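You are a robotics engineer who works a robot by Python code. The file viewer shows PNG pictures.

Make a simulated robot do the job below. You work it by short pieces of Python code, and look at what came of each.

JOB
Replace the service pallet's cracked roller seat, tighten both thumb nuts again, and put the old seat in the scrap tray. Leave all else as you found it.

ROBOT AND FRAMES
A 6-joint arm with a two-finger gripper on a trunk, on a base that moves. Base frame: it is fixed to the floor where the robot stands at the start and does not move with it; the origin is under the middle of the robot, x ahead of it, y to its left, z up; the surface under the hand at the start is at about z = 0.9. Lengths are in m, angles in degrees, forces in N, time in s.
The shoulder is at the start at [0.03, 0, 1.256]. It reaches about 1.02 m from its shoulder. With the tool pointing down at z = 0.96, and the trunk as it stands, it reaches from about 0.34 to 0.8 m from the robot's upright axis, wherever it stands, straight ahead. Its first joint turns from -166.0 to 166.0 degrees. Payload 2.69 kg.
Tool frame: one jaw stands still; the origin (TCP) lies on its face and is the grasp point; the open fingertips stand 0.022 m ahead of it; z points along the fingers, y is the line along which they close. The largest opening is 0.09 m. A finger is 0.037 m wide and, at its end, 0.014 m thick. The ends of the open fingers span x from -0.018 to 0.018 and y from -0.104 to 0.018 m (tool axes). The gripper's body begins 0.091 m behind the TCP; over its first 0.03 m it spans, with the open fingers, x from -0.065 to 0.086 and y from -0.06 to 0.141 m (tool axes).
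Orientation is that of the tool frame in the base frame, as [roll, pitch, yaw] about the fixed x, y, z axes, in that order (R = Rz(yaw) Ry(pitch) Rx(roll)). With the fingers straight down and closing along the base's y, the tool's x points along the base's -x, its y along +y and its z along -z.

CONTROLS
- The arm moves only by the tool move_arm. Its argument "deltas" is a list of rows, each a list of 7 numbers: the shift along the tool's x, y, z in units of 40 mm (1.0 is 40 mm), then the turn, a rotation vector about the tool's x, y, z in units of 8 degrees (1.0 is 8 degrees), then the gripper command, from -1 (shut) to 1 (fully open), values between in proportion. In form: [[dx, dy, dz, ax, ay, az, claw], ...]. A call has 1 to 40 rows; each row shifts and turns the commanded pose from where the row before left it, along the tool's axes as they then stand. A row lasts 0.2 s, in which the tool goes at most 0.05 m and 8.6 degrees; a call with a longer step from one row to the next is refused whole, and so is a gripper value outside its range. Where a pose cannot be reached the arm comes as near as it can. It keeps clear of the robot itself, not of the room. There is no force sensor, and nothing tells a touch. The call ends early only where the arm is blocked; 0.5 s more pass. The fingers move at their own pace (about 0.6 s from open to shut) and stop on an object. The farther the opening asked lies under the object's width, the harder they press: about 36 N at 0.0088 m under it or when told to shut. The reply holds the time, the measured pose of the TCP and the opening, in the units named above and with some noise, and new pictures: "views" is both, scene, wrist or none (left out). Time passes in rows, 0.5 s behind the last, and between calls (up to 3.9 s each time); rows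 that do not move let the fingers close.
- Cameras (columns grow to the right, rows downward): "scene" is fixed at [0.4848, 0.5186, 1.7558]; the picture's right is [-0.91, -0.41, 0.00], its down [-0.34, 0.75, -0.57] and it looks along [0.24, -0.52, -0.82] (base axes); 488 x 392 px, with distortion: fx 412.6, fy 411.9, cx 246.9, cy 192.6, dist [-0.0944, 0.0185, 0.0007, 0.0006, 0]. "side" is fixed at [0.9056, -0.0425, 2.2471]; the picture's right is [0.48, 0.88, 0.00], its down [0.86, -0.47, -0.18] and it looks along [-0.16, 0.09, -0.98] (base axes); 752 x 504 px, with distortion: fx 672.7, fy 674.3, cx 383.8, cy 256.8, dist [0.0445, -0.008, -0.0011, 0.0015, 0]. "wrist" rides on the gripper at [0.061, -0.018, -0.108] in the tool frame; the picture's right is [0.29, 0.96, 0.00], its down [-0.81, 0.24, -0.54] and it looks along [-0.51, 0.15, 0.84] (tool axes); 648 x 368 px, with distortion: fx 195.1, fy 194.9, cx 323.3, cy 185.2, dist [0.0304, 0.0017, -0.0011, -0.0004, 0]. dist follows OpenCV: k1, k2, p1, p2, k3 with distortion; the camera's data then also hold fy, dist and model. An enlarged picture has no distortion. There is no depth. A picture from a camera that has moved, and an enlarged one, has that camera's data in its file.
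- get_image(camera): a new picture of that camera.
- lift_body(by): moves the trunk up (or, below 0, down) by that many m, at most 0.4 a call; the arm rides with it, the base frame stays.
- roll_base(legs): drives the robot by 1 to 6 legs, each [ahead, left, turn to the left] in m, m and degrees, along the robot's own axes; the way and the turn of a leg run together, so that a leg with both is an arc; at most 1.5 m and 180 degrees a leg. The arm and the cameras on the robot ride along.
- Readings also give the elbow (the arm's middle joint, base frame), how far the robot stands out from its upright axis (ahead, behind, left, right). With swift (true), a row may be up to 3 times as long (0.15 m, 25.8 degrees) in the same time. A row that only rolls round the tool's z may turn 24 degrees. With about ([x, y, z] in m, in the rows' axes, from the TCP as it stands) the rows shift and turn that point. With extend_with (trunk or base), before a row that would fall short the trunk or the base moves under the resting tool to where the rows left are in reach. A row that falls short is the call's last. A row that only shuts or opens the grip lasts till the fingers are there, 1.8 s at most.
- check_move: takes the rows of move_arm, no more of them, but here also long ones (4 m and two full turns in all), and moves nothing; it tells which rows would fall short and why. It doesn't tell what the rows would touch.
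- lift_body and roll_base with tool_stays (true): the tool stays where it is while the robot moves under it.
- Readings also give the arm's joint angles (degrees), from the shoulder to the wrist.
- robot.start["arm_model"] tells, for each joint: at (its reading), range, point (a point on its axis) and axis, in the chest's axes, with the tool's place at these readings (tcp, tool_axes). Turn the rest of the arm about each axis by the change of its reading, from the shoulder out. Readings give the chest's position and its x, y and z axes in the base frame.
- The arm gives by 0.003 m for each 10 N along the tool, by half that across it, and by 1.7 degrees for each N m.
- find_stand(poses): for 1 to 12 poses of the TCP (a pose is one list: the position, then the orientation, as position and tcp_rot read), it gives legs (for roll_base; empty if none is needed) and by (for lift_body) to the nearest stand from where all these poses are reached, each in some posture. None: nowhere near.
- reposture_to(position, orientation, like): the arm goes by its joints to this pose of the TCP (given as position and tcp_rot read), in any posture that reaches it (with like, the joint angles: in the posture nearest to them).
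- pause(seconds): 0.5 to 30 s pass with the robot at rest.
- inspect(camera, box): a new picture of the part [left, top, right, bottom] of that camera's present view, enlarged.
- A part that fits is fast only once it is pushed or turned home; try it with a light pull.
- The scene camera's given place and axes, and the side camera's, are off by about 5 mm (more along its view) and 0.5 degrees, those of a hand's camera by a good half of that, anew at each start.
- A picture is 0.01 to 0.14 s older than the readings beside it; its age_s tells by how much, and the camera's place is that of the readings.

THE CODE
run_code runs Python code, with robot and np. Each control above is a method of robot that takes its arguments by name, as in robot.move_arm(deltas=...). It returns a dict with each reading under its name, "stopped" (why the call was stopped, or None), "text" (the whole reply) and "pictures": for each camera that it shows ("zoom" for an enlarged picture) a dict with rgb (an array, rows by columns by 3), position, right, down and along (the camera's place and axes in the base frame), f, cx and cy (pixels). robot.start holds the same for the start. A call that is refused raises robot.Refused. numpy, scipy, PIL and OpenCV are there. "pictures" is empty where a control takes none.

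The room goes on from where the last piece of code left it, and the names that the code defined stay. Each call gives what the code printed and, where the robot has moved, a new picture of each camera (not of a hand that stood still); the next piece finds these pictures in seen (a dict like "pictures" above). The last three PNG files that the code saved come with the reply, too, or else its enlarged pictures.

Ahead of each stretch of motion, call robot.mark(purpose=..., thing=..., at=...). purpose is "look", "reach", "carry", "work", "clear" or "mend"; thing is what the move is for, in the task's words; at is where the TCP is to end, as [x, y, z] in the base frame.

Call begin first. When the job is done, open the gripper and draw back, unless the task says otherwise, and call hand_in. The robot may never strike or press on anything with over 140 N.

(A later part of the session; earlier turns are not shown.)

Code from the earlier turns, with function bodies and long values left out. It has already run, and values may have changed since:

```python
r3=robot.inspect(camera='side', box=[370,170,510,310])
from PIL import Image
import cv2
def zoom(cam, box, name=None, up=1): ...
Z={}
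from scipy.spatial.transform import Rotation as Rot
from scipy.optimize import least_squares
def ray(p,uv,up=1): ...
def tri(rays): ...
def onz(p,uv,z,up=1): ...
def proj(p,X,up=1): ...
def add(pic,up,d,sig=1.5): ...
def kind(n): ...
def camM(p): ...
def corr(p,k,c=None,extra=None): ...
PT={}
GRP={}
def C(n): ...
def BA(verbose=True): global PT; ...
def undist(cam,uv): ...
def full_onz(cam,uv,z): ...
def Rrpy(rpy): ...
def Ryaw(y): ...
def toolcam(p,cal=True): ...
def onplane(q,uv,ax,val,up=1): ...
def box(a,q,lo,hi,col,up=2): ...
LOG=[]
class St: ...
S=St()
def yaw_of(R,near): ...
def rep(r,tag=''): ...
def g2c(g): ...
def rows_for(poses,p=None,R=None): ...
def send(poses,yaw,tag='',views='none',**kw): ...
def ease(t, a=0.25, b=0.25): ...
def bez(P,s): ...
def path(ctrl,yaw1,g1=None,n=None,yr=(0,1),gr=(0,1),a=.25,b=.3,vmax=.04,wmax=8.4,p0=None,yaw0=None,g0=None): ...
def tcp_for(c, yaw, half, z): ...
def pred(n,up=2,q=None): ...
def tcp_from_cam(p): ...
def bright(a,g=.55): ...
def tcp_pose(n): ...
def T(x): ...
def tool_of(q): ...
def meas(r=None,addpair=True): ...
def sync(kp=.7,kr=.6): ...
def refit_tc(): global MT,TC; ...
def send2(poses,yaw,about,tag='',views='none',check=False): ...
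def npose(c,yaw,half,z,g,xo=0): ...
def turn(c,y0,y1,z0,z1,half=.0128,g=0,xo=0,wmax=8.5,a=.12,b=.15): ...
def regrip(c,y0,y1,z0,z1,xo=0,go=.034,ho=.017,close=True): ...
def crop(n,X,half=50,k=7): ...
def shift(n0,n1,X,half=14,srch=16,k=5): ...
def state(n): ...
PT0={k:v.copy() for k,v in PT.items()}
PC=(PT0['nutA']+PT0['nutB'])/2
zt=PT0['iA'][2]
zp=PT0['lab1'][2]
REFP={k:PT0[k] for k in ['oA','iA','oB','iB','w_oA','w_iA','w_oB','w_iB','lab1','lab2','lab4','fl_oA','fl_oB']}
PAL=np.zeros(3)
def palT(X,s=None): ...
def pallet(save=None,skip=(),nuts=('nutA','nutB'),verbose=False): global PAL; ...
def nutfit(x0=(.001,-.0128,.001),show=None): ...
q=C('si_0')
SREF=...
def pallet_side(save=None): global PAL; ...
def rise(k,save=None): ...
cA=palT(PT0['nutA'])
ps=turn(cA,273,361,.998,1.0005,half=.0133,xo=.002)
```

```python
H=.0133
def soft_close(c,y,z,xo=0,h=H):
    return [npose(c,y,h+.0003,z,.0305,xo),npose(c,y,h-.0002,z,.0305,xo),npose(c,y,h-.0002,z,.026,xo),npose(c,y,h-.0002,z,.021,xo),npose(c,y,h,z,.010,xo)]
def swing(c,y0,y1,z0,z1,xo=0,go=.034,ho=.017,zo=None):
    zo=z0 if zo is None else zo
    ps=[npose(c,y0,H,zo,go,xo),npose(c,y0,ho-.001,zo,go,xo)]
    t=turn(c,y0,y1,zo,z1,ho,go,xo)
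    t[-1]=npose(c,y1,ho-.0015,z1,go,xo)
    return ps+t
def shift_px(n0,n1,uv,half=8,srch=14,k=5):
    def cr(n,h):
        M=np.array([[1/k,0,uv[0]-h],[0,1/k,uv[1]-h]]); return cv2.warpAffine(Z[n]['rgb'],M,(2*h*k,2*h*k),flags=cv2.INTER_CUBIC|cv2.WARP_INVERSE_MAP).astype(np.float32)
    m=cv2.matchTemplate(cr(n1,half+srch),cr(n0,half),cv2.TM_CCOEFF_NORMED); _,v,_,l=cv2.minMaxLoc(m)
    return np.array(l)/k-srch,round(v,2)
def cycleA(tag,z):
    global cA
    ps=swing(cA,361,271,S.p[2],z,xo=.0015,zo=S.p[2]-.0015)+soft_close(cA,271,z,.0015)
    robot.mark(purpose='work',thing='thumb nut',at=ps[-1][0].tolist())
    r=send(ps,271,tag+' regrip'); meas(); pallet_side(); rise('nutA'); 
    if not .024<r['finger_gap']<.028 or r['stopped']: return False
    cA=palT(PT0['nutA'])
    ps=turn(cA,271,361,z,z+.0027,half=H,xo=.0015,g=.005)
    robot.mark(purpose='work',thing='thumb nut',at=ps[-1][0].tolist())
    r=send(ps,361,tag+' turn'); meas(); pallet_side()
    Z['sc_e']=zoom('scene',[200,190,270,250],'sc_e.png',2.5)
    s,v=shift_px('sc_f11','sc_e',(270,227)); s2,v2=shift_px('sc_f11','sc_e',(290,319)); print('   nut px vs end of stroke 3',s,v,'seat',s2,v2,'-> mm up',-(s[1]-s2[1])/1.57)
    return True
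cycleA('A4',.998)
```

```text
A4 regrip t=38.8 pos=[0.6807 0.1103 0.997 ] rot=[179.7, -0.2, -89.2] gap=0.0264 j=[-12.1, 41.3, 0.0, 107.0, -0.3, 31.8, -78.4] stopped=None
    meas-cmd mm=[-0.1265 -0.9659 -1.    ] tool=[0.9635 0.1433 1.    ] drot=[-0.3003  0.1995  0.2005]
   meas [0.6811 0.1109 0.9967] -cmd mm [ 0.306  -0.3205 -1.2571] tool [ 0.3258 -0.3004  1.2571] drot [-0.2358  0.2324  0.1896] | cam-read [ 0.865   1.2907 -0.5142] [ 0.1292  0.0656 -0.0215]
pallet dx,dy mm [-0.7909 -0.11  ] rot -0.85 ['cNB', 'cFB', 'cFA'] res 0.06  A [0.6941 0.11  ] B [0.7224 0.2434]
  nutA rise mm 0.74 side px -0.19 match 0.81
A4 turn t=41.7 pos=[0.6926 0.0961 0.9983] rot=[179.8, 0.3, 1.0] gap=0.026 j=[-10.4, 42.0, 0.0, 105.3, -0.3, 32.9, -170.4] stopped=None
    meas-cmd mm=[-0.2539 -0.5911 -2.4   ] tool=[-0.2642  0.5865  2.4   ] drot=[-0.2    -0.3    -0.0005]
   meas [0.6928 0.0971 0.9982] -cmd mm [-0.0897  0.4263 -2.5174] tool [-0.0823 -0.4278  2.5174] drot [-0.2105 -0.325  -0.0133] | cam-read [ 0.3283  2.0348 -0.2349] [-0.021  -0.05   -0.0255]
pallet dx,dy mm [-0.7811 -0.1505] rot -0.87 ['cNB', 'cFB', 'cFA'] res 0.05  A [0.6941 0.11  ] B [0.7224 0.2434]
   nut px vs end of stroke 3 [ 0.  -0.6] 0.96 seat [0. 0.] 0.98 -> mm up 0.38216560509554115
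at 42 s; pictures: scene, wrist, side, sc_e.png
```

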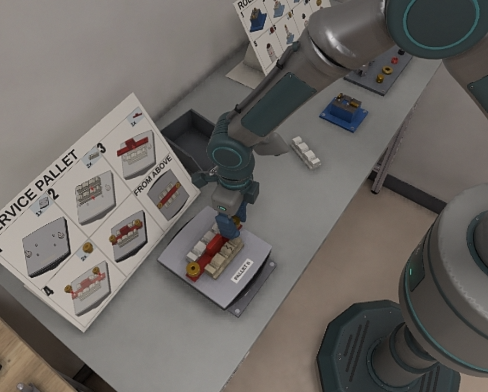

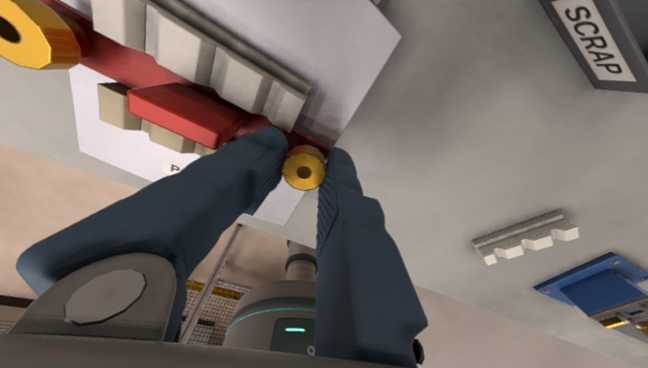

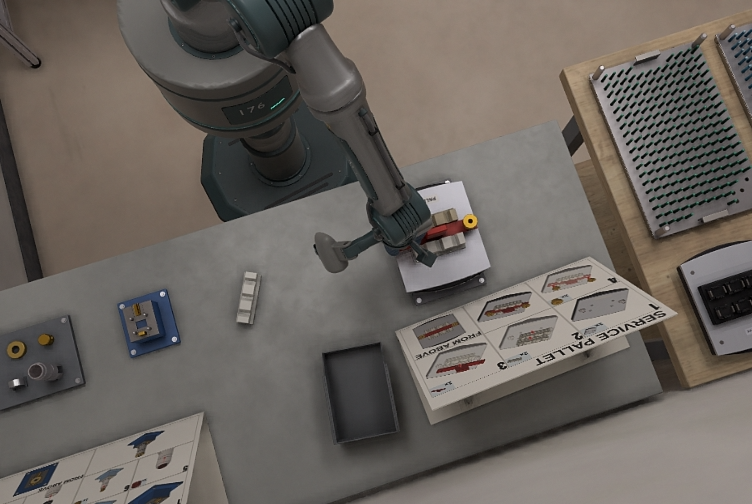

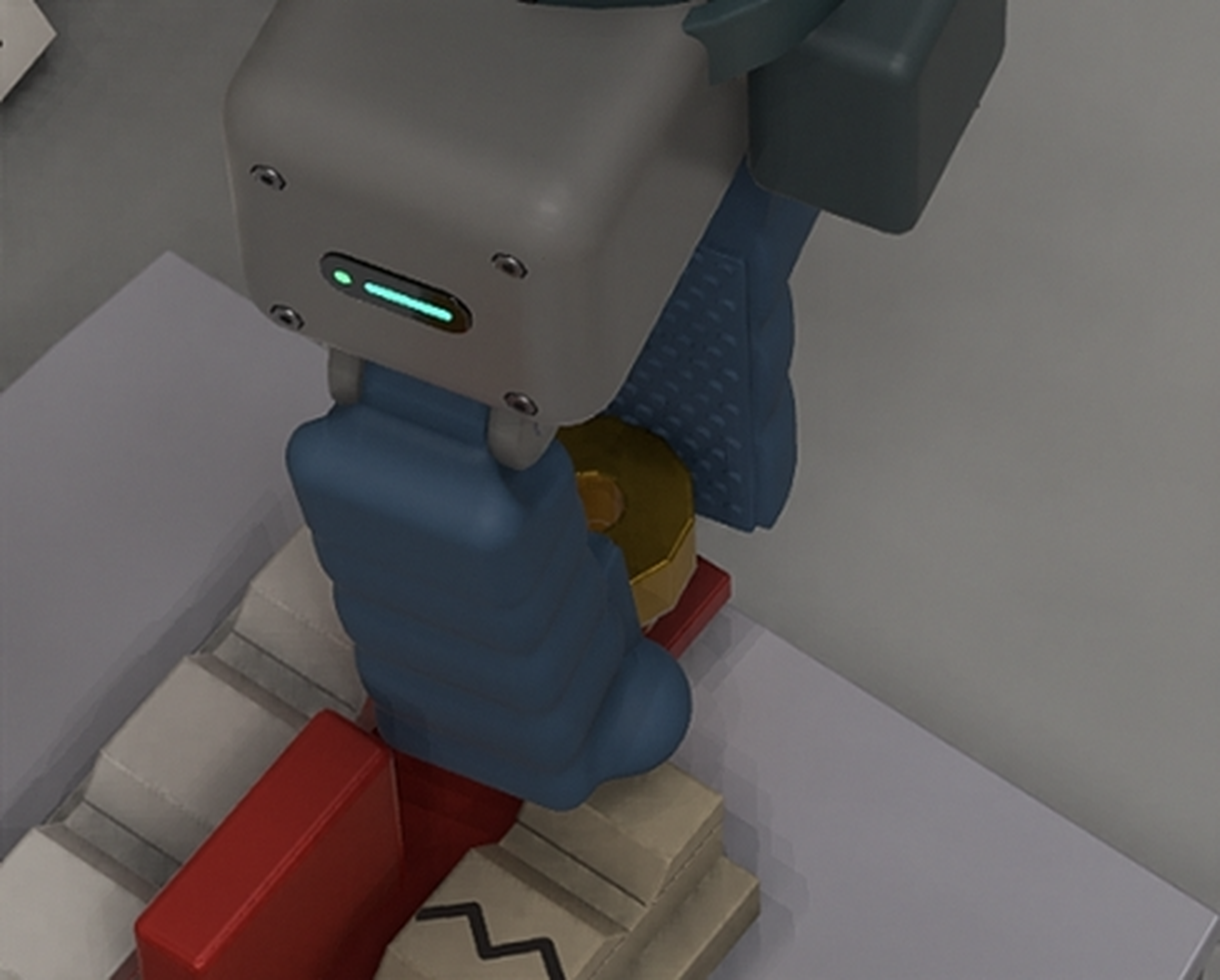

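```python
TOT={'A':348}
prev=.38
for i in range(5,9):
    z=.998+(i-4)*.0003
    if not cycleA(f'A{i}',z): print('odd grip'); break
    TOT['A']+=90
    s,v=shift_px('sc_f11','sc_e',(270,227)); s2,v2=shift_px('sc_f11','sc_e',(290,319)); up=-(s[1]-s2[1])/1.57
    print('TOTAL',TOT['A'],'step',up-prev)
    if up-prev>.9 or up-prev<.05 or v<.8 or S.r['stopped']: break
    prev=up
```

```text
A5 regrip t=46.1 pos=[0.6812 0.1124 0.9971] rot=[179.9, -0.4, -89.0] gap=0.026 j=[-12.3, 41.2, 0.0, 107.1, -0.5, 31.8, -78.2] stopped=None
    meas-cmd mm=[ 0.4026  1.1171 -1.2   ] tool=[-1.1099 -0.4221  1.2   ] drot=[-0.1     0.4     0.0003]
   meas [0.6814 0.1129 0.9974] -cmd mm [ 0.6228  1.6425 -0.8855] tool [-1.6314 -0.6514  0.8855] drot [-0.1344  0.359   0.0281] | cam-read [0.4404 1.0507 0.6289] [-0.0689 -0.082   0.0552]
pallet dx,dy mm [-0.7909 -0.11  ] rot -0.85 ['cNB', 'cFB', 'cFA'] res 0.06  A [0.6941 0.11  ] B [0.7224 0.2434]
  nutA rise mm 0.91 side px -0.58 match 0.64
A5 turn t=49.0 pos=[0.6922 0.0965 0.9982] rot=[179.7, 0.0, 1.1] gap=0.026 j=[-10.4, 41.8, 0.0, 105.7, -0.4, 32.5, -170.2] stopped=None
    meas-cmd mm=[-0.6539 -0.1911 -2.8   ] tool=[-0.6571  0.1796  2.8   ] drot=[-0.3     0.0003 -0.1   ]
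   meas [0.6921 0.0966 0.9978] -cmd mm [-0.7814 -0.1358 -3.1773] tool [-0.7836  0.1221  3.1773] drot [-0.3337 -0.0513 -0.1367] | cam-read [-0.255   0.1105 -0.7546] [-0.0674 -0.103  -0.0736]
pallet dx,dy mm [-0.7587 -0.1276] rot -0.85 ['cNB', 'cFB', 'cFA'] res 0.05  A [0.6942 0.11  ] B [0.7224 0.2434]
   nut px vs end of stroke 3 [ 0.2 -1.6] 0.96 seat [-0.2  0.2] 0.97 -> mm up 1.1464968152866235
TOTAL 438 step 0.7664968152866235
A6 regrip t=53.5 pos=[0.6811 0.1123 0.9967] rot=[179.7, -0.2, -89.2] gap=0.026 j=[-12.2, 41.3, 0.0, 106.9, 0.0, 31.9, -78.6] stopped=None
    meas-cmd mm=[ 0.3026  1.0171 -1.9   ] tool=[-1.0117 -0.3203  1.9   ] drot=[-0.3003  0.1995  0.2005]
   meas [0.6818 0.1123 0.9971] -cmd mm [ 0.9964  1.0564 -1.5072] tool [-1.0388 -1.0147  1.5072] drot [-0.2984  0.2045  0.1701] | cam-read [1.3875 0.0784 0.7855] [ 0.0041  0.0103 -0.0609]
pallet dx,dy mm [-0.7587 -0.1276] rot -0.85 ['cNB', 'cFB', 'cFA'] res 0.05  A [0.6942 0.11  ] B [0.7224 0.2434]
  nutA rise mm 1.16 side px -0.51 match 0.64
A6 turn t=56.5 pos=[0.6916 0.0975 0.9977] rot=[179.9, 0.3, 1.0] gap=0.026 j=[-10.4, 41.9, 0.0, 105.5, -0.2, 32.9, -170.4] stopped=None
    meas-cmd mm=[-1.283   0.8259 -3.6   ] tool=[-1.2684 -0.8482  3.6   ] drot=[-0.1    -0.3    -0.0003]
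   meas [0.6921 0.0974 0.9979] -cmd mm [-0.7356  0.7409 -3.3664] tool [-0.7226 -0.7536  3.3664] drot [-0.1224 -0.3372 -0.0345] | cam-read [ 1.0948 -0.1701  0.4672] [-0.0451 -0.0743 -0.0685]
pallet dx,dy mm [-0.7587 -0.1276] rot -0.85 ['cNB', 'cFB', 'cFA'] res 0.05  A [0.6942 0.11  ] B [0.7224 0.2434]
   nut px vs end of stroke 3 [ 0.2 -2.2] 0.94 seat [0. 0.] 0.97 -> mm up 1.401273885350318
TOTAL 528 step 0.25477707006369443
A7 regrip t=61.1 pos=[0.6797 0.1113 0.9965] rot=[179.7, -0.3, -88.9] gap=0.026 j=[-12.2, 41.3, 0.0, 107.1, -0.4, 31.7, -78.4] stopped=None
    meas-cmd mm=[-1.1265  0.0341 -2.4   ] tool=[-0.0538  1.1257  2.4   ] drot=[-0.2997  0.3003 -0.0992]
   meas [0.6804 0.1114 0.9975] -cmd mm [-0.4059  0.1025 -1.4497] tool [-0.1096  0.404   1.4497] drot [-0.2761  0.3351 -0.0423] | cam-read [1.4412 0.1368 1.9007] [0.047  0.0694 0.1141]
pallet dx,dy mm [-0.8586 -0.1156] rot -0.95 ['cNB', 'cFB', 'cFA'] res 0.02  A [0.6939 0.11  ] B [0.7224 0.2434]
  nutA rise mm 1.64 side px -0.32 match 0.73
A7 turn t=64.0 pos=[0.6923 0.0969 0.9968] rot=[179.9, -0.1, 1.0] gap=0.026 j=[-10.5, 41.7, 0.0, 105.8, -0.5, 32.3, -170.0] stopped=None
    meas-cmd mm=[-0.3763  0.1912 -4.8   ] tool=[-0.3729 -0.1978  4.8   ] drot=[-0.1     0.1     0.0001]
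   meas [0.6923 0.0968 0.9975] -cmd mm [-0.3455  0.1386 -4.1248] tool [-0.3431 -0.1446  4.1248] drot [-0.1815  0.0731 -0.0005] | cam-read [ 0.0616 -0.1053  1.3505] [-0.1631 -0.0539 -0.0015]
pallet dx,dy mm [-0.9006 -0.1662] rot -0.97 ['cNB', 'cFB', 'cFA'] res 0.05  A [0.6939 0.11  ] B [0.7224 0.2434]
   nut px vs end of stroke 3 [ 0.8 -2.2] 0.96 seat [0.2 0.4] 0.97 -> mm up 1.6560509554140124
TOTAL 618 step 0.25477707006369443
A8 regrip t=68.5 pos=[0.6805 0.1128 0.9973] rot=[179.9, -0.2, -88.9] gap=0.026 j=[-12.4, 41.2, 0.0, 107.2, -0.4, 31.6, -78.4] stopped=None
    meas-cmd mm=[-0.1198  1.4994 -1.9   ] tool=[-1.5013  0.0936  1.9   ] drot=[-0.0998  0.2001 -0.0998]
   meas [0.6812 0.1128 0.9969] -cmd mm [ 0.6082  1.4861 -2.2587] tool [-1.4753 -0.634   2.2587] drot [-0.0644  0.2602 -0.1377] | cam-read [ 1.456  -0.0266 -0.7175] [ 0.0709  0.1203 -0.0756]
pallet dx,dy mm [-0.9006 -0.1662] rot -0.97 ['cNB', 'cFB', 'cFA'] res 0.05  A [0.6939 0.11  ] B [0.7224 0.2434]
  nutA rise mm 1.63 side px -0.72 match 0.51
A8 turn t=71.4 pos=[0.6901 0.0971 0.9965] rot=[179.9, 0.0, 1.0] gap=0.026 j=[-10.5, 41.7, 0.0, 105.8, -0.5, 32.3, -170.1] stopped=None
    meas-cmd mm=[-2.5114  0.4369 -5.4   ] tool=[-2.5034 -0.4807  5.4   ] drot=[-0.1  0.  -0. ]
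   meas [0.6911 0.097  0.9965] -cmd mm [-1.4633  0.3114 -5.3805] tool [-1.4576 -0.3369  5.3805] drot [-0.1628  0.0229 -0.0547] | cam-read [ 2.0962 -0.251   0.039 ] [-0.1257  0.0458 -0.1093]
pallet dx,dy mm [-0.9006 -0.1662] rot -0.97 ['cNB', 'cFB', 'cFA'] res 0.05  A [0.6939 0.11  ] B [0.7224 0.2434]
   nut px vs end of stroke 3 [ 0.8 -2.8] 0.93 seat [0.  0.6] 0.95 -> mm up 2.1656050955414012
TOTAL 708 step 0.5095541401273889
at 71 s; pictures: scene, wrist, side, sc_e.png
```

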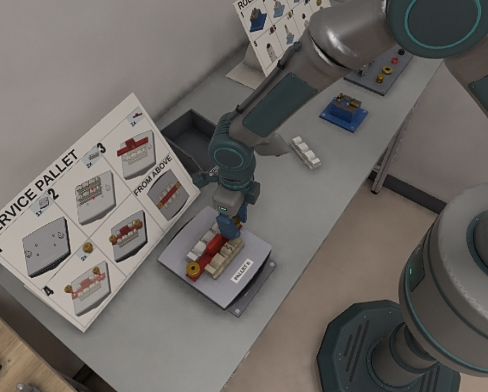

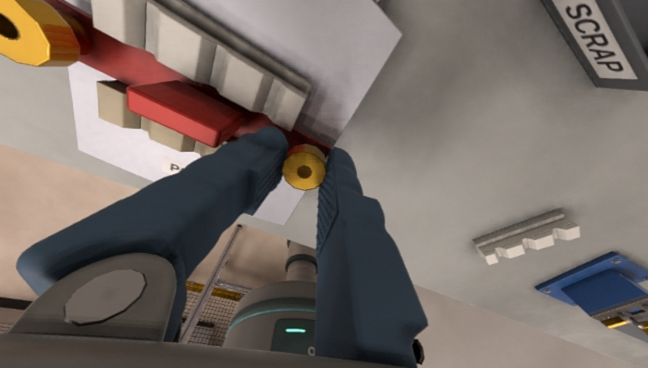

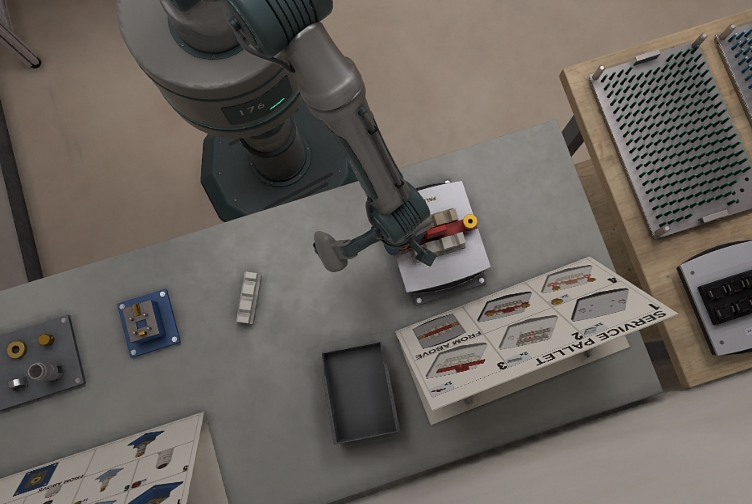

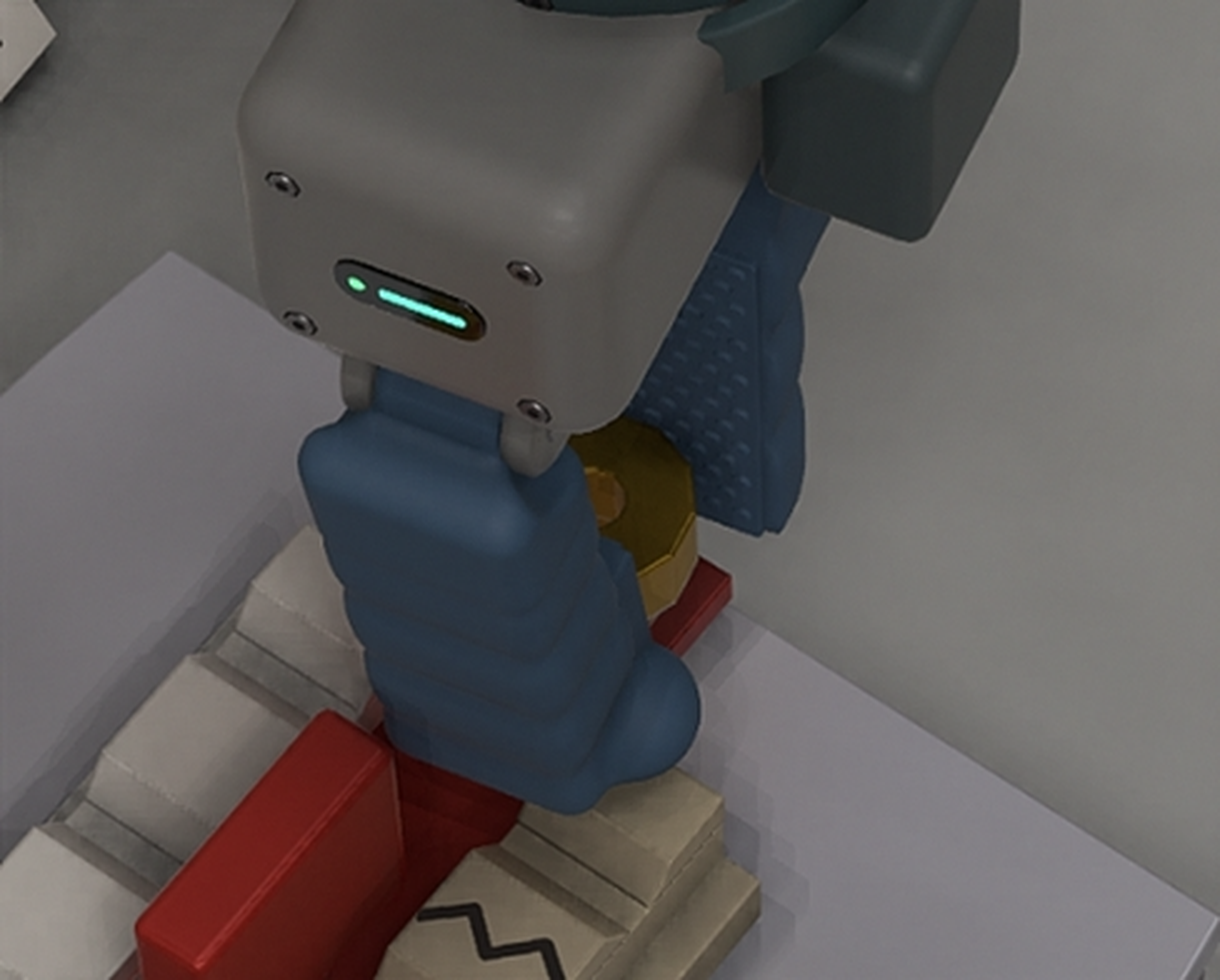

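```python
print([(l[0],l[1]['trunk travel left (down, up)'],l[1]['chest position']) for l in LOG[-4:]])
z=1.001
ps=swing(cA,361,271,S.p[2],z,xo=.0005,zo=S.p[2]-.0005)
robot.mark(purpose='work',thing='thumb nut',at=ps[-1][0].tolist())
r=send(ps,271,'A9 swing'); meas(); pallet_side(); rise('nutA','now.png')
x=nutfit(show='f1.png')
```

```text
[('A7 regrip', [-0.325, 0.215], [0.1367, 0.0013, 1.2556]), ('A7 turn', [-0.325, 0.215], [0.1372, 0.0008, 1.2557]), ('A8 regrip', [-0.325, 0.215], [0.1364, 0.0012, 1.2551]), ('A8 turn', [-0.325, 0.215], [0.1369, 0.0007, 1.2561])]
A9 swing t=74.6 pos=[0.6787 0.1113 0.999 ] rot=[-179.8, -0.3, -89.2] gap=0.0339 j=[-12.3, 40.6, 0.0, 108.0, -0.6, 31.1, -78.1] stopped=None
    meas-cmd mm=[ 0.3273  1.0834 -2.    ] tool=[-1.0775 -0.3462  2.    ] drot=[0.1995 0.3003 0.1995]
   meas [0.679  0.1113 0.9993] -cmd mm [ 0.6581  1.1334 -1.6523] tool [-1.1217 -0.6778  1.6523] drot [0.1919 0.3668 0.0596] | cam-read [0.6616 0.1    0.6953] [-0.0143  0.1325 -0.2799]
pallet dx,dy mm [-0.8809 -0.1385] rot -0.96 ['cNB', 'cFB', 'cFA'] res 0.04  A [0.6939 0.11  ] B [0.7224 0.2434]
  nutA rise mm 2.36 side px 0.23 match 0.85
nut in tool mm [  4.4593 -16.0139  -2.1059] flat off deg 0.0 score 1.48
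at 75 s; pictures: scene, wrist, side, now.png, f1.png
```

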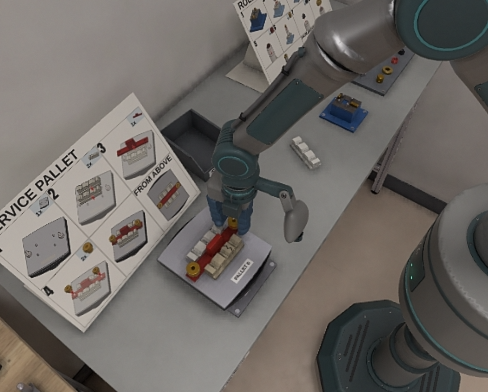

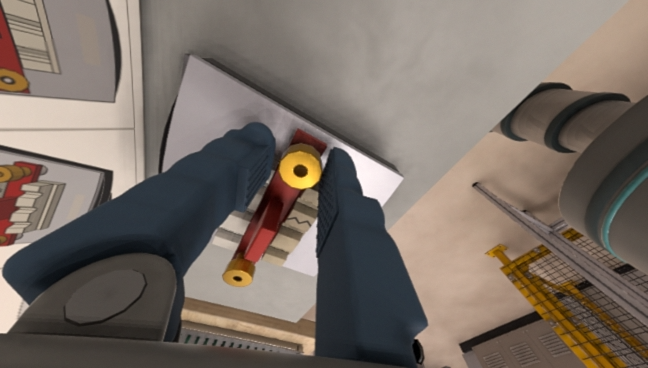

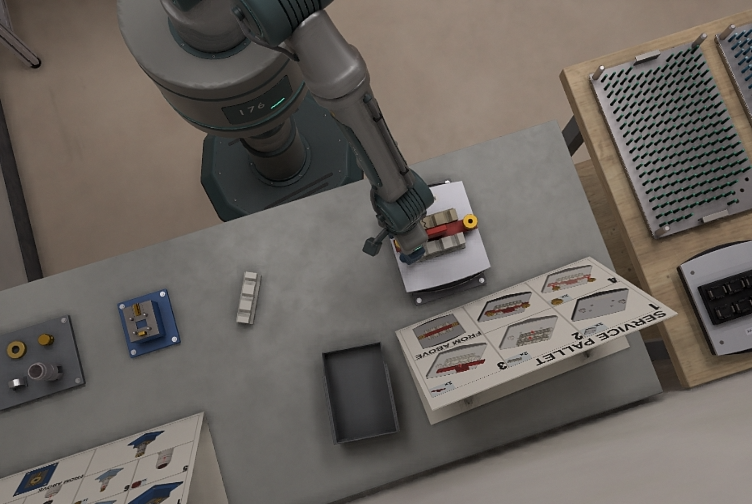

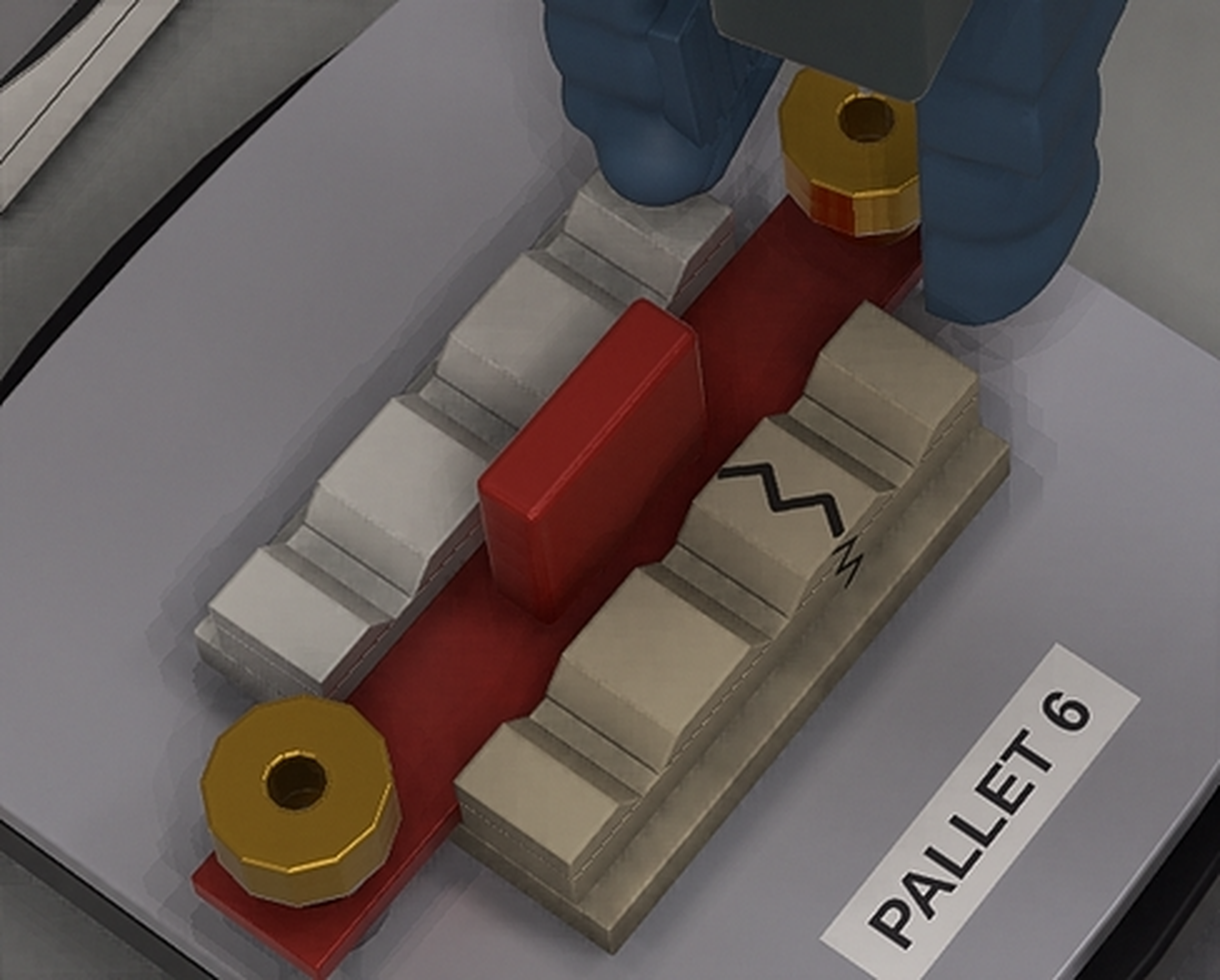

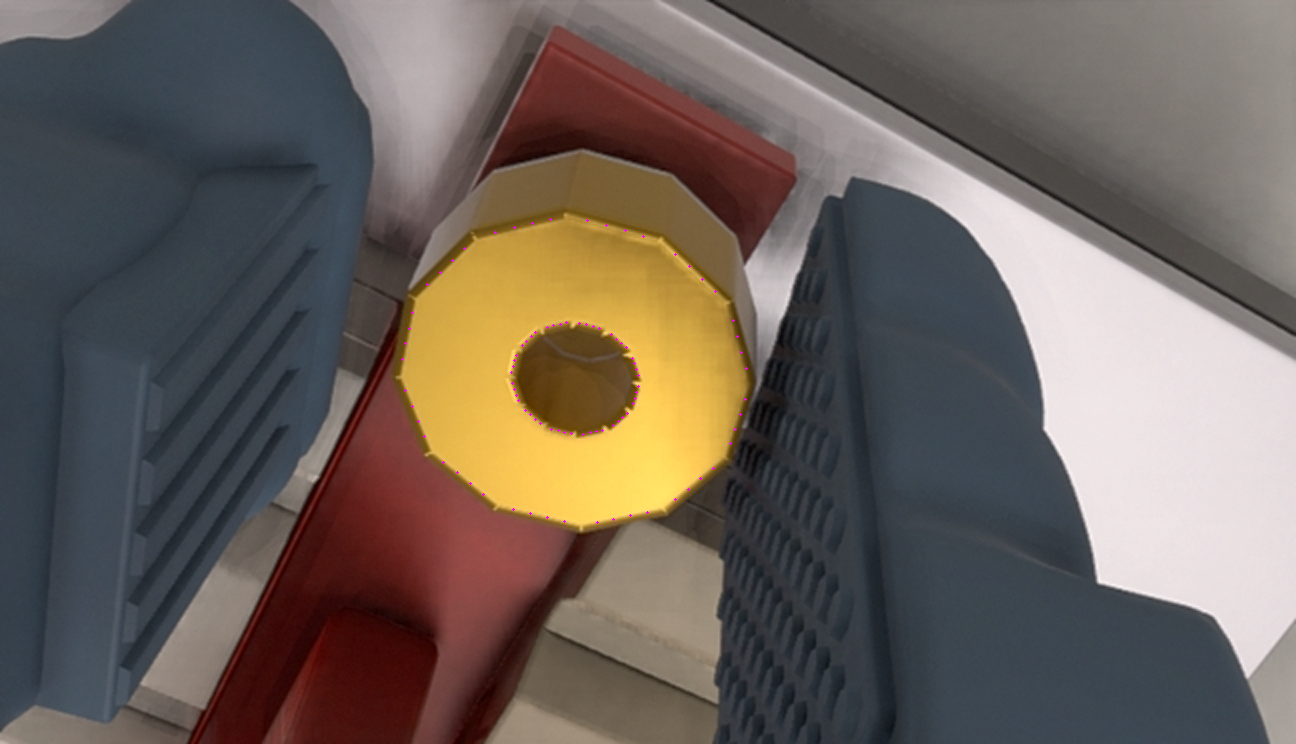

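```python
import inspect as _i
def nutfit(x0=(.001,-.0133,.001),show=None,RO=.0134,RI=.00495):
    p=zoom('wrist',[255,125,363,215]); q=toolcam(p)
    g=cv2.GaussianBlur(p['rgb'].astype(np.float32),(0,0),.9)
    from scipy.ndimage import map_coordinates as mc
    from scipy.optimize import minimize
    lum=g[...,0]+g[...,1]
    def ring(x,R):
        a=x[3]+np.radians(30)*np.arange(13); V=np.stack([R*np.cos(a),R*np.sin(a)],1)
        P=np.concatenate([V[:-1]*(1-t)+V[1:]*t for t in(.2,.4,.6,.8)])
        return proj(q,np.c_[P+x[:2],np.full(len(P),x[2])])
    def val(uv): return mc(lum,[uv[:,1],uv[:,0]],order=1,mode='nearest')
    def cost(y,d=.00025):
        x=y*[1e-3,1e-3,1e-3,.1]
        return -np.mean(np.tanh((val(ring(x,RO-d))-val(ring(x,RO+d)))/60))-.5*np.mean(np.tanh((val(ring(x,RI+d))-val(ring(x,RI-d)))/60))
    best=None
    for dx in(-3,-1.5,0,1.5,3):
      for dy in(-3,-1.5,0,1.5):
        for a in(0,2.6):
            y0=np.array([x0[0]*1e3+dx,x0[1]*1e3+dy,x0[2]*1e3,a])
            s=minimize(lambda y:cost(y,.0008),y0,method='Nelder-Mead',options=dict(maxfev=120,initial_simplex=y0+np.vstack([np.zeros(4),np.diag([1,1,2,1])])))
            if best is None or s.fun<best.fun: best=s
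    s=minimize(cost,best.x,method='Nelder-Mead',options=dict(initial_simplex=best.x+np.vstack([np.zeros(4),np.diag([.3,.3,1,.3])])))
    x=s.x*[1e-3,1e-3,1e-3,.1]
    print('nut in tool mm',x[:3]*1000,'flat off deg',round((np.degrees(x[3]))%30-15,1),'score',round(-s.fun,2))
    if show:
        a=cv2.resize(bright(p['rgb'],.8),None,fx=2,fy=2,interpolation=cv2.INTER_CUBIC)
        for R in(RO,RI):
            for uv in ring(x,R): cv2.circle(a,tuple(np.round(uv*2+.5).astype(int)),1,(255,0,255),-1)
        Image.fromarray(a).save(show)
    return x
nutfit()
S.p=S.p+np.array([.0003,.0014,-.0017])
cA=palT(PT0['nutA']); z=.999
ps=soft_close(cA,271,z,.001)+turn(cA,271,361,z,z+.0025,half=H,xo=.001,g=.005)
robot.mark(purpose='work',thing='thumb nut',at=ps[-1][0].tolist())
r=send(ps,361,'A9 turn'); meas(); pallet_side(); TOT['A']+=90
Z['sc_e']=zoom('scene',[200,190,270,250],'sc_e.png',2.5)
s,v=shift_px('sc_f11','sc_e',(270,227)); s2,v2=shift_px('sc_f11','sc_e',(290,319)); print('   nut px vs end of stroke 3',s,v,'seat',s2,v2,'-> mm up',-(s[1]-s2[1])/1.57)
nutfit()
```

```text
nut in tool mm [  2.6401 -15.9192   1.1735] flat off deg 0.1 score 1.47
A9 turn t=78.7 pos=[0.6925 0.0971 0.9995] rot=[179.8, -0.1, 0.8] gap=0.026 j=[-10.4, 41.5, 0.0, 105.8, -0.4, 32.4, -170.0] stopped=None
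    meas-cmd mm=[-0.6382  0.4021 -2.    ] tool=[-0.6311 -0.4131  2.    ] drot=[-0.2002  0.0997  0.2002]
   meas [0.6927 0.0968 0.9992] -cmd mm [-0.41    0.1277 -2.343 ] tool [-0.4077 -0.1348  2.343 ] drot [-0.1668  0.1169  0.1983] | cam-read [ 0.4564 -0.5487 -0.6861] [ 0.0668  0.0344 -0.0036]
pallet dx,dy mm [-0.9218 -0.1297] rot -1.02 ['cNB', 'cFB', 'cFA'] res 0.00  A [0.6938 0.11  ] B [0.7224 0.2434]
   nut px vs end of stroke 3 [ 1.  -3.2] 0.92 seat [0.4 0.4] 0.97 -> mm up 2.292993630573248
nut in tool mm [  1.8547 -13.4464   1.2242] flat off deg 0.4 score 1.22
at 79 s; pictures: scene, wrist, side, sc_e.png
```

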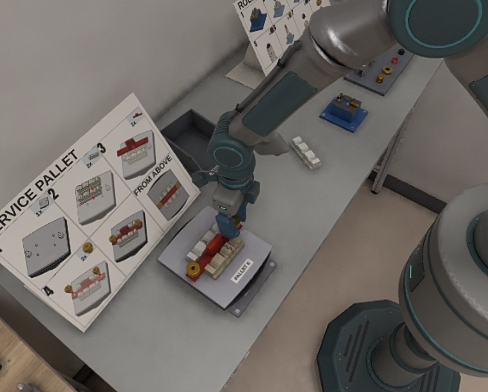

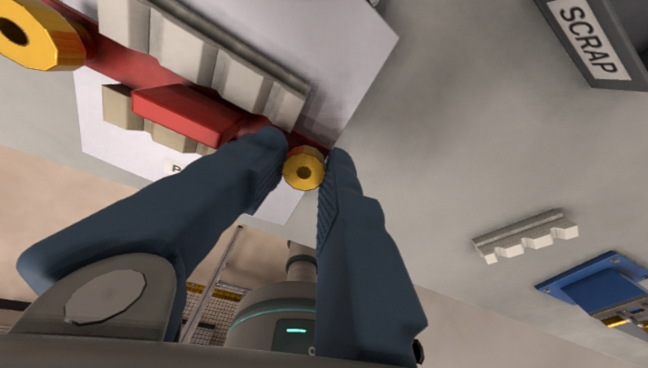

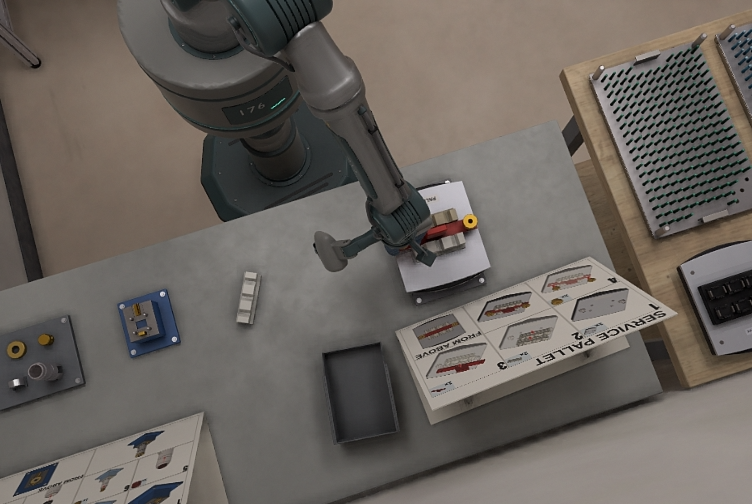

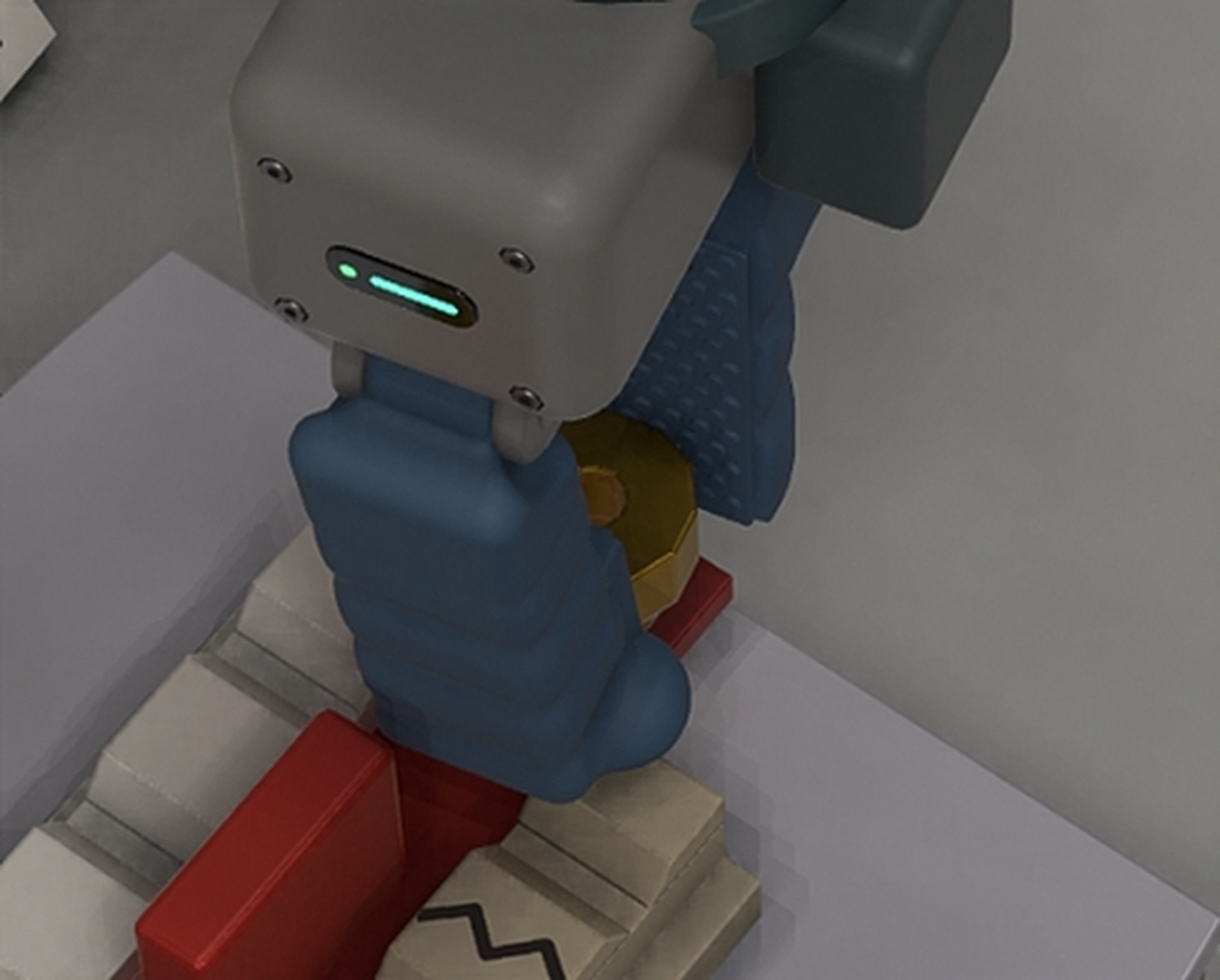

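```python
AM=robot.start['arm_model']
def FK(j):
    R=np.eye(3); t=np.zeros(3)
    for i in range(7):
        if i==2: continue
        Ri=Rot.from_rotvec(np.array(AM['axis'][i])*np.radians(j[i]-AM['at'][i])).as_matrix(); pi=np.array(AM['point'][i])
        t=t+R@(pi-Ri@pi); R=R@Ri
    p=R@np.array(AM['tcp'])+t; Q=R@np.array(AM['tool_axes']).T
    CA=np.array(S.r['chest axes']).T
    return CHEST+CA@p, CA@Q
CHEST=np.mean([l[1]['chest position'] for l in LOG[1:]],0)
def IK(p,R,j0):
    ii=[0,1,3,4,5,6]
    def f(x):
        j=np.zeros(7); j[ii]=x; pp_,Q=FK(j); U,_,Vt=np.linalg.svd(Q)
        return np.r_[(pp_-p)*10,Rot.from_matrix(R.T@(U@Vt)).as_rotvec()]
    s=least_squares(f,np.array(j0)[ii]); j=np.zeros(7); j[ii]=s.x
    return j,np.abs(s.fun).max()
print(FK(S.r['joint angles'])[0],S.r['position'])
def tpose(c,yaw,th,ztop,d,g,xo=0,out=0,up=0):
    R0=Ryaw(yaw); R=R0@Rot.from_euler('x',-th,degrees=True).as_matrix(); t=np.radians(th)
    zc=.0045+.035*np.sin(t)-d*np.cos(t)
    E=np.array([c[0],c[1],ztop+up])+R0[:,1]*(H+out)
    return (E-R@np.array([xo,0,zc]),R,g)
j=np.array(S.r['joint angles'])
for y in list(range(391,-20,-15)):
    p,R,_=tpose(cA,y,9,.998,.0032,0); j,e=IK(p,R,j); print(y,np.round(j,1),round(e,4),round((p+R[:,2]*.022)[2],4))
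```

```text
[0.6895 0.0976 1.0012] [0.6925, 0.0971, 0.9995]
391 [ -14.    41.4    0.   105.9  -16.7   31.  -182.8] 0.0 0.983
376 [ -14.1   42.     0.   104.6  -16.1   34.1 -168.5] 0.0 0.983
361 [ -14.1   42.6    0.   103.3  -14.5   37.  -155.1] 0.0 0.983
346 [ -13.8   43.1    0.   102.   -12.4   39.7 -142.3] 0.0 0.983
331 [ -13.4   43.6    0.   100.9   -9.8   41.9 -129.9] 0.0 0.983
316 [ -12.9   44.     0.   100.    -7.    43.6 -117.7] 0.0 0.983
301 [ -12.3   44.3    0.    99.4   -4.    44.8 -105.7] 0.0 0.983
286 [-11.7  44.4   0.   99.2  -0.8  45.3 -93.7] 0.0 0.983
271 [-11.   44.4   0.   99.2   2.3  45.2 -81.8] 0.0 0.983
256 [-10.4  44.2   0.   99.6   5.4  44.4 -69.8] 0.0 0.983
241 [ -9.8  43.9   0.  100.4   8.4  43.  -57.7] 0.0 0.983
226 [ -9.4  43.4   0.  101.3  11.1  41.1 -45.4] 0.0 0.983
211 [ -9.   42.9   0.  102.5  13.6  38.7 -32.9] 0.0 0.983
196 [ -8.9  42.3   0.  103.8  15.5  35.9 -19.9] 0.0 0.983
181 [ -8.9  41.7   0.  105.1  16.7  32.9  -6.2] 0.0 0.983
166 [ -9.   41.2   0.  106.4  17.   29.9   8.5] 0.0 0.983
151 [ -9.4  40.7   0.  107.5  15.9  27.   24.5] 0.0 0.983
136 [ -9.9  40.3   0.  108.4  13.1  24.5  42.3] 0.0 0.983
121 [-10.6  40.    0.  109.    8.4  22.6  62.1] 0.0 0.983
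106 [-11.3  39.9   0.  109.3   2.2  21.8  83.3] 0.0 0.983
91 [-12.   39.9   0.  109.2  -4.3  22.  104.9] 0.0 0.983
76 [-12.7  40.1   0.  108.8 -10.   23.2 125.6] 0.0 0.983
61 [-13.3  40.4   0.  108.1 -14.   25.4 144.6] 0.0 0.983
46 [-13.7  40.9   0.  107.1 -16.2  28.1 161.7] 0.0 0.983
31 [-14.   41.4   0.  105.9 -16.7  31.  177.2] 0.0 0.983
16 [-14.1  42.    0.  104.6 -16.1  34.1 191.5] 0.0 0.983
1 [-14.1  42.6   0.  103.3 -14.5  37.  204.9] 0.0 0.983
-14 [-13.8  43.1   0.  102.  -12.4  39.7 217.7] 0.0 0.983
at 79 s; pictures: none, as the robot has not moved
```

```python
def steps(ps,p=None,R=None):
    p=S.p if p is None else p; R=S.R if R is None else R; out=[]
    for P,Q,g in ps:
        out.append((round(float(np.linalg.norm(P-p))*1000,1),round(float(np.degrees(Rot.from_matrix(R.T@Q).magnitude())),1))); p,R=P,Q
    return out
def rows_for(poses,p=None,R=None):
    p=S.p if p is None else p; R=S.R if R is None else R; rows=[]
    for P,Q,g in poses:
        rows.append([*(R.T@(P-p)/.04),*(np.degrees(Rot.from_matrix(R.T@Q).as_rotvec())/8),g2c(g)]); p,R=P,Q
    return [[0.0 if (abs(x)<1e-8 and i<6) else float(x) for i,x in enumerate(r)] for r in rows]
def roll_rows(pose,deg,g):
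    # pure rolls on the spot; deg>0 is anticlockwise seen from above
    n=int(np.ceil(abs(deg)/23.8)); P,Q,_=pose
    return [(P.copy(),Q@Rot.from_euler('z',-deg*(i+1)/n,degrees=True).as_matrix(),g) for i in range(n)]
ZT0=PT0['nutA'][2]; ztop=ZT0+.0028; cA=palT(PT0['nutA'])
go=.034
ps=[npose(cA,361,H,1.0005,go,.001),npose(cA,361,.0165,1.003,go,.001),npose(cA,358,.017,1.013,go),npose(cA,351,.017,1.023,go),npose(cA,343,.017,1.027,go)]
ps+=roll_rows(ps[-1],87-343,go)
ps+=[tpose(cA,80,3,ztop,.0032,go,0,.004,.026),tpose(cA,73,6,ztop,.0032,go,0,.004,.021),tpose(cA,66,8,ztop,.0032,go,0,.004,.014),tpose(cA,62,9,ztop,.0032,go,0,.0035,.007),tpose(cA,61,9,ztop,.0032,go,0,.003,.002),tpose(cA,61,9,ztop,.0032,go,0,.0025,0)]
print(steps(ps)); print(robot.check_move(deltas=rows_for(ps))['text'])
robot.mark(purpose='work',thing='thumb nut',at=ps[-1][0].tolist())
r=send(ps,61,'A10 back'); p,R=meas(); pallet_side()
Z['wr_a12']=zoom('wrist',[200,70,410,220]); GRP['wr_a12']='g12'
Image.fromarray(bright(cv2.resize(Z['wr_a12']['rgb'],None,fx=2,fy=2,interpolation=cv2.INTER_CUBIC),.7)).save('f1.png')
print('nut should be at',proj(toolcam(Z['wr_a12']),S.R.T@(np.array([*cA[:2],ztop])-S.p),2), S.R.T@(np.array([*cA[:2],ztop])-S.p))
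Z['sc_f12']=zoom('scene',[200,190,270,250],'sc_f12.png',2.5)
```

```text
[(1.0, 0.0), (4.1, 0.0), (10.0, 3.0), (10.2, 7.0), (4.7, 8.0), (0.0, 23.3), (0.0, 23.3), (0.0, 23.3), (0.0, 23.3), (0.0, 23.3), (0.0, 23.3), (0.0, 23.3), (0.0, 23.3), (0.0, 23.3), (0.0, 23.3), (0.0, 23.3), (25.6, 7.6), (3.8, 7.6), (6.2, 7.3), (6.5, 4.1), (5.0, 1.0), (2.1, 0.0)]
every row is in reach
A10 back t=83.3 pos=[0.706  0.1024 1.0044] rot=[171.0, 0.1, 61.0] gap=0.034 j=[-13.3, 40.3, 0.0, 108.2, -14.5, 25.5, 145.1] stopped=None
    meas-cmd mm=[-0.6764 -0.4951 -0.4066] tool=[-0.761  -0.4109  0.3466] drot=[ 0.     -0.0988 -0.0156]
   meas [0.706  0.1022 1.0043] -cmd mm [-0.6466 -0.7297 -0.4851] tool [-0.9517 -0.285   0.446 ] drot [-0.0366 -0.1079 -0.053 ] | cam-read [ 0.0597 -0.4692 -0.157 ] [-0.0732 -0.0182 -0.0746]
pallet dx,dy mm [-0.9954 -0.1664] rot -1.06 ['cNB', 'cFB'] res 0.01  A [0.6937 0.11  ] B [0.7224 0.2433]
nut should be at [[621.8292 504.8228]] [ 0.     -0.0156  0.0043]
at 83 s; pictures: scene, wrist, side, f1.png, sc_f12.png
```

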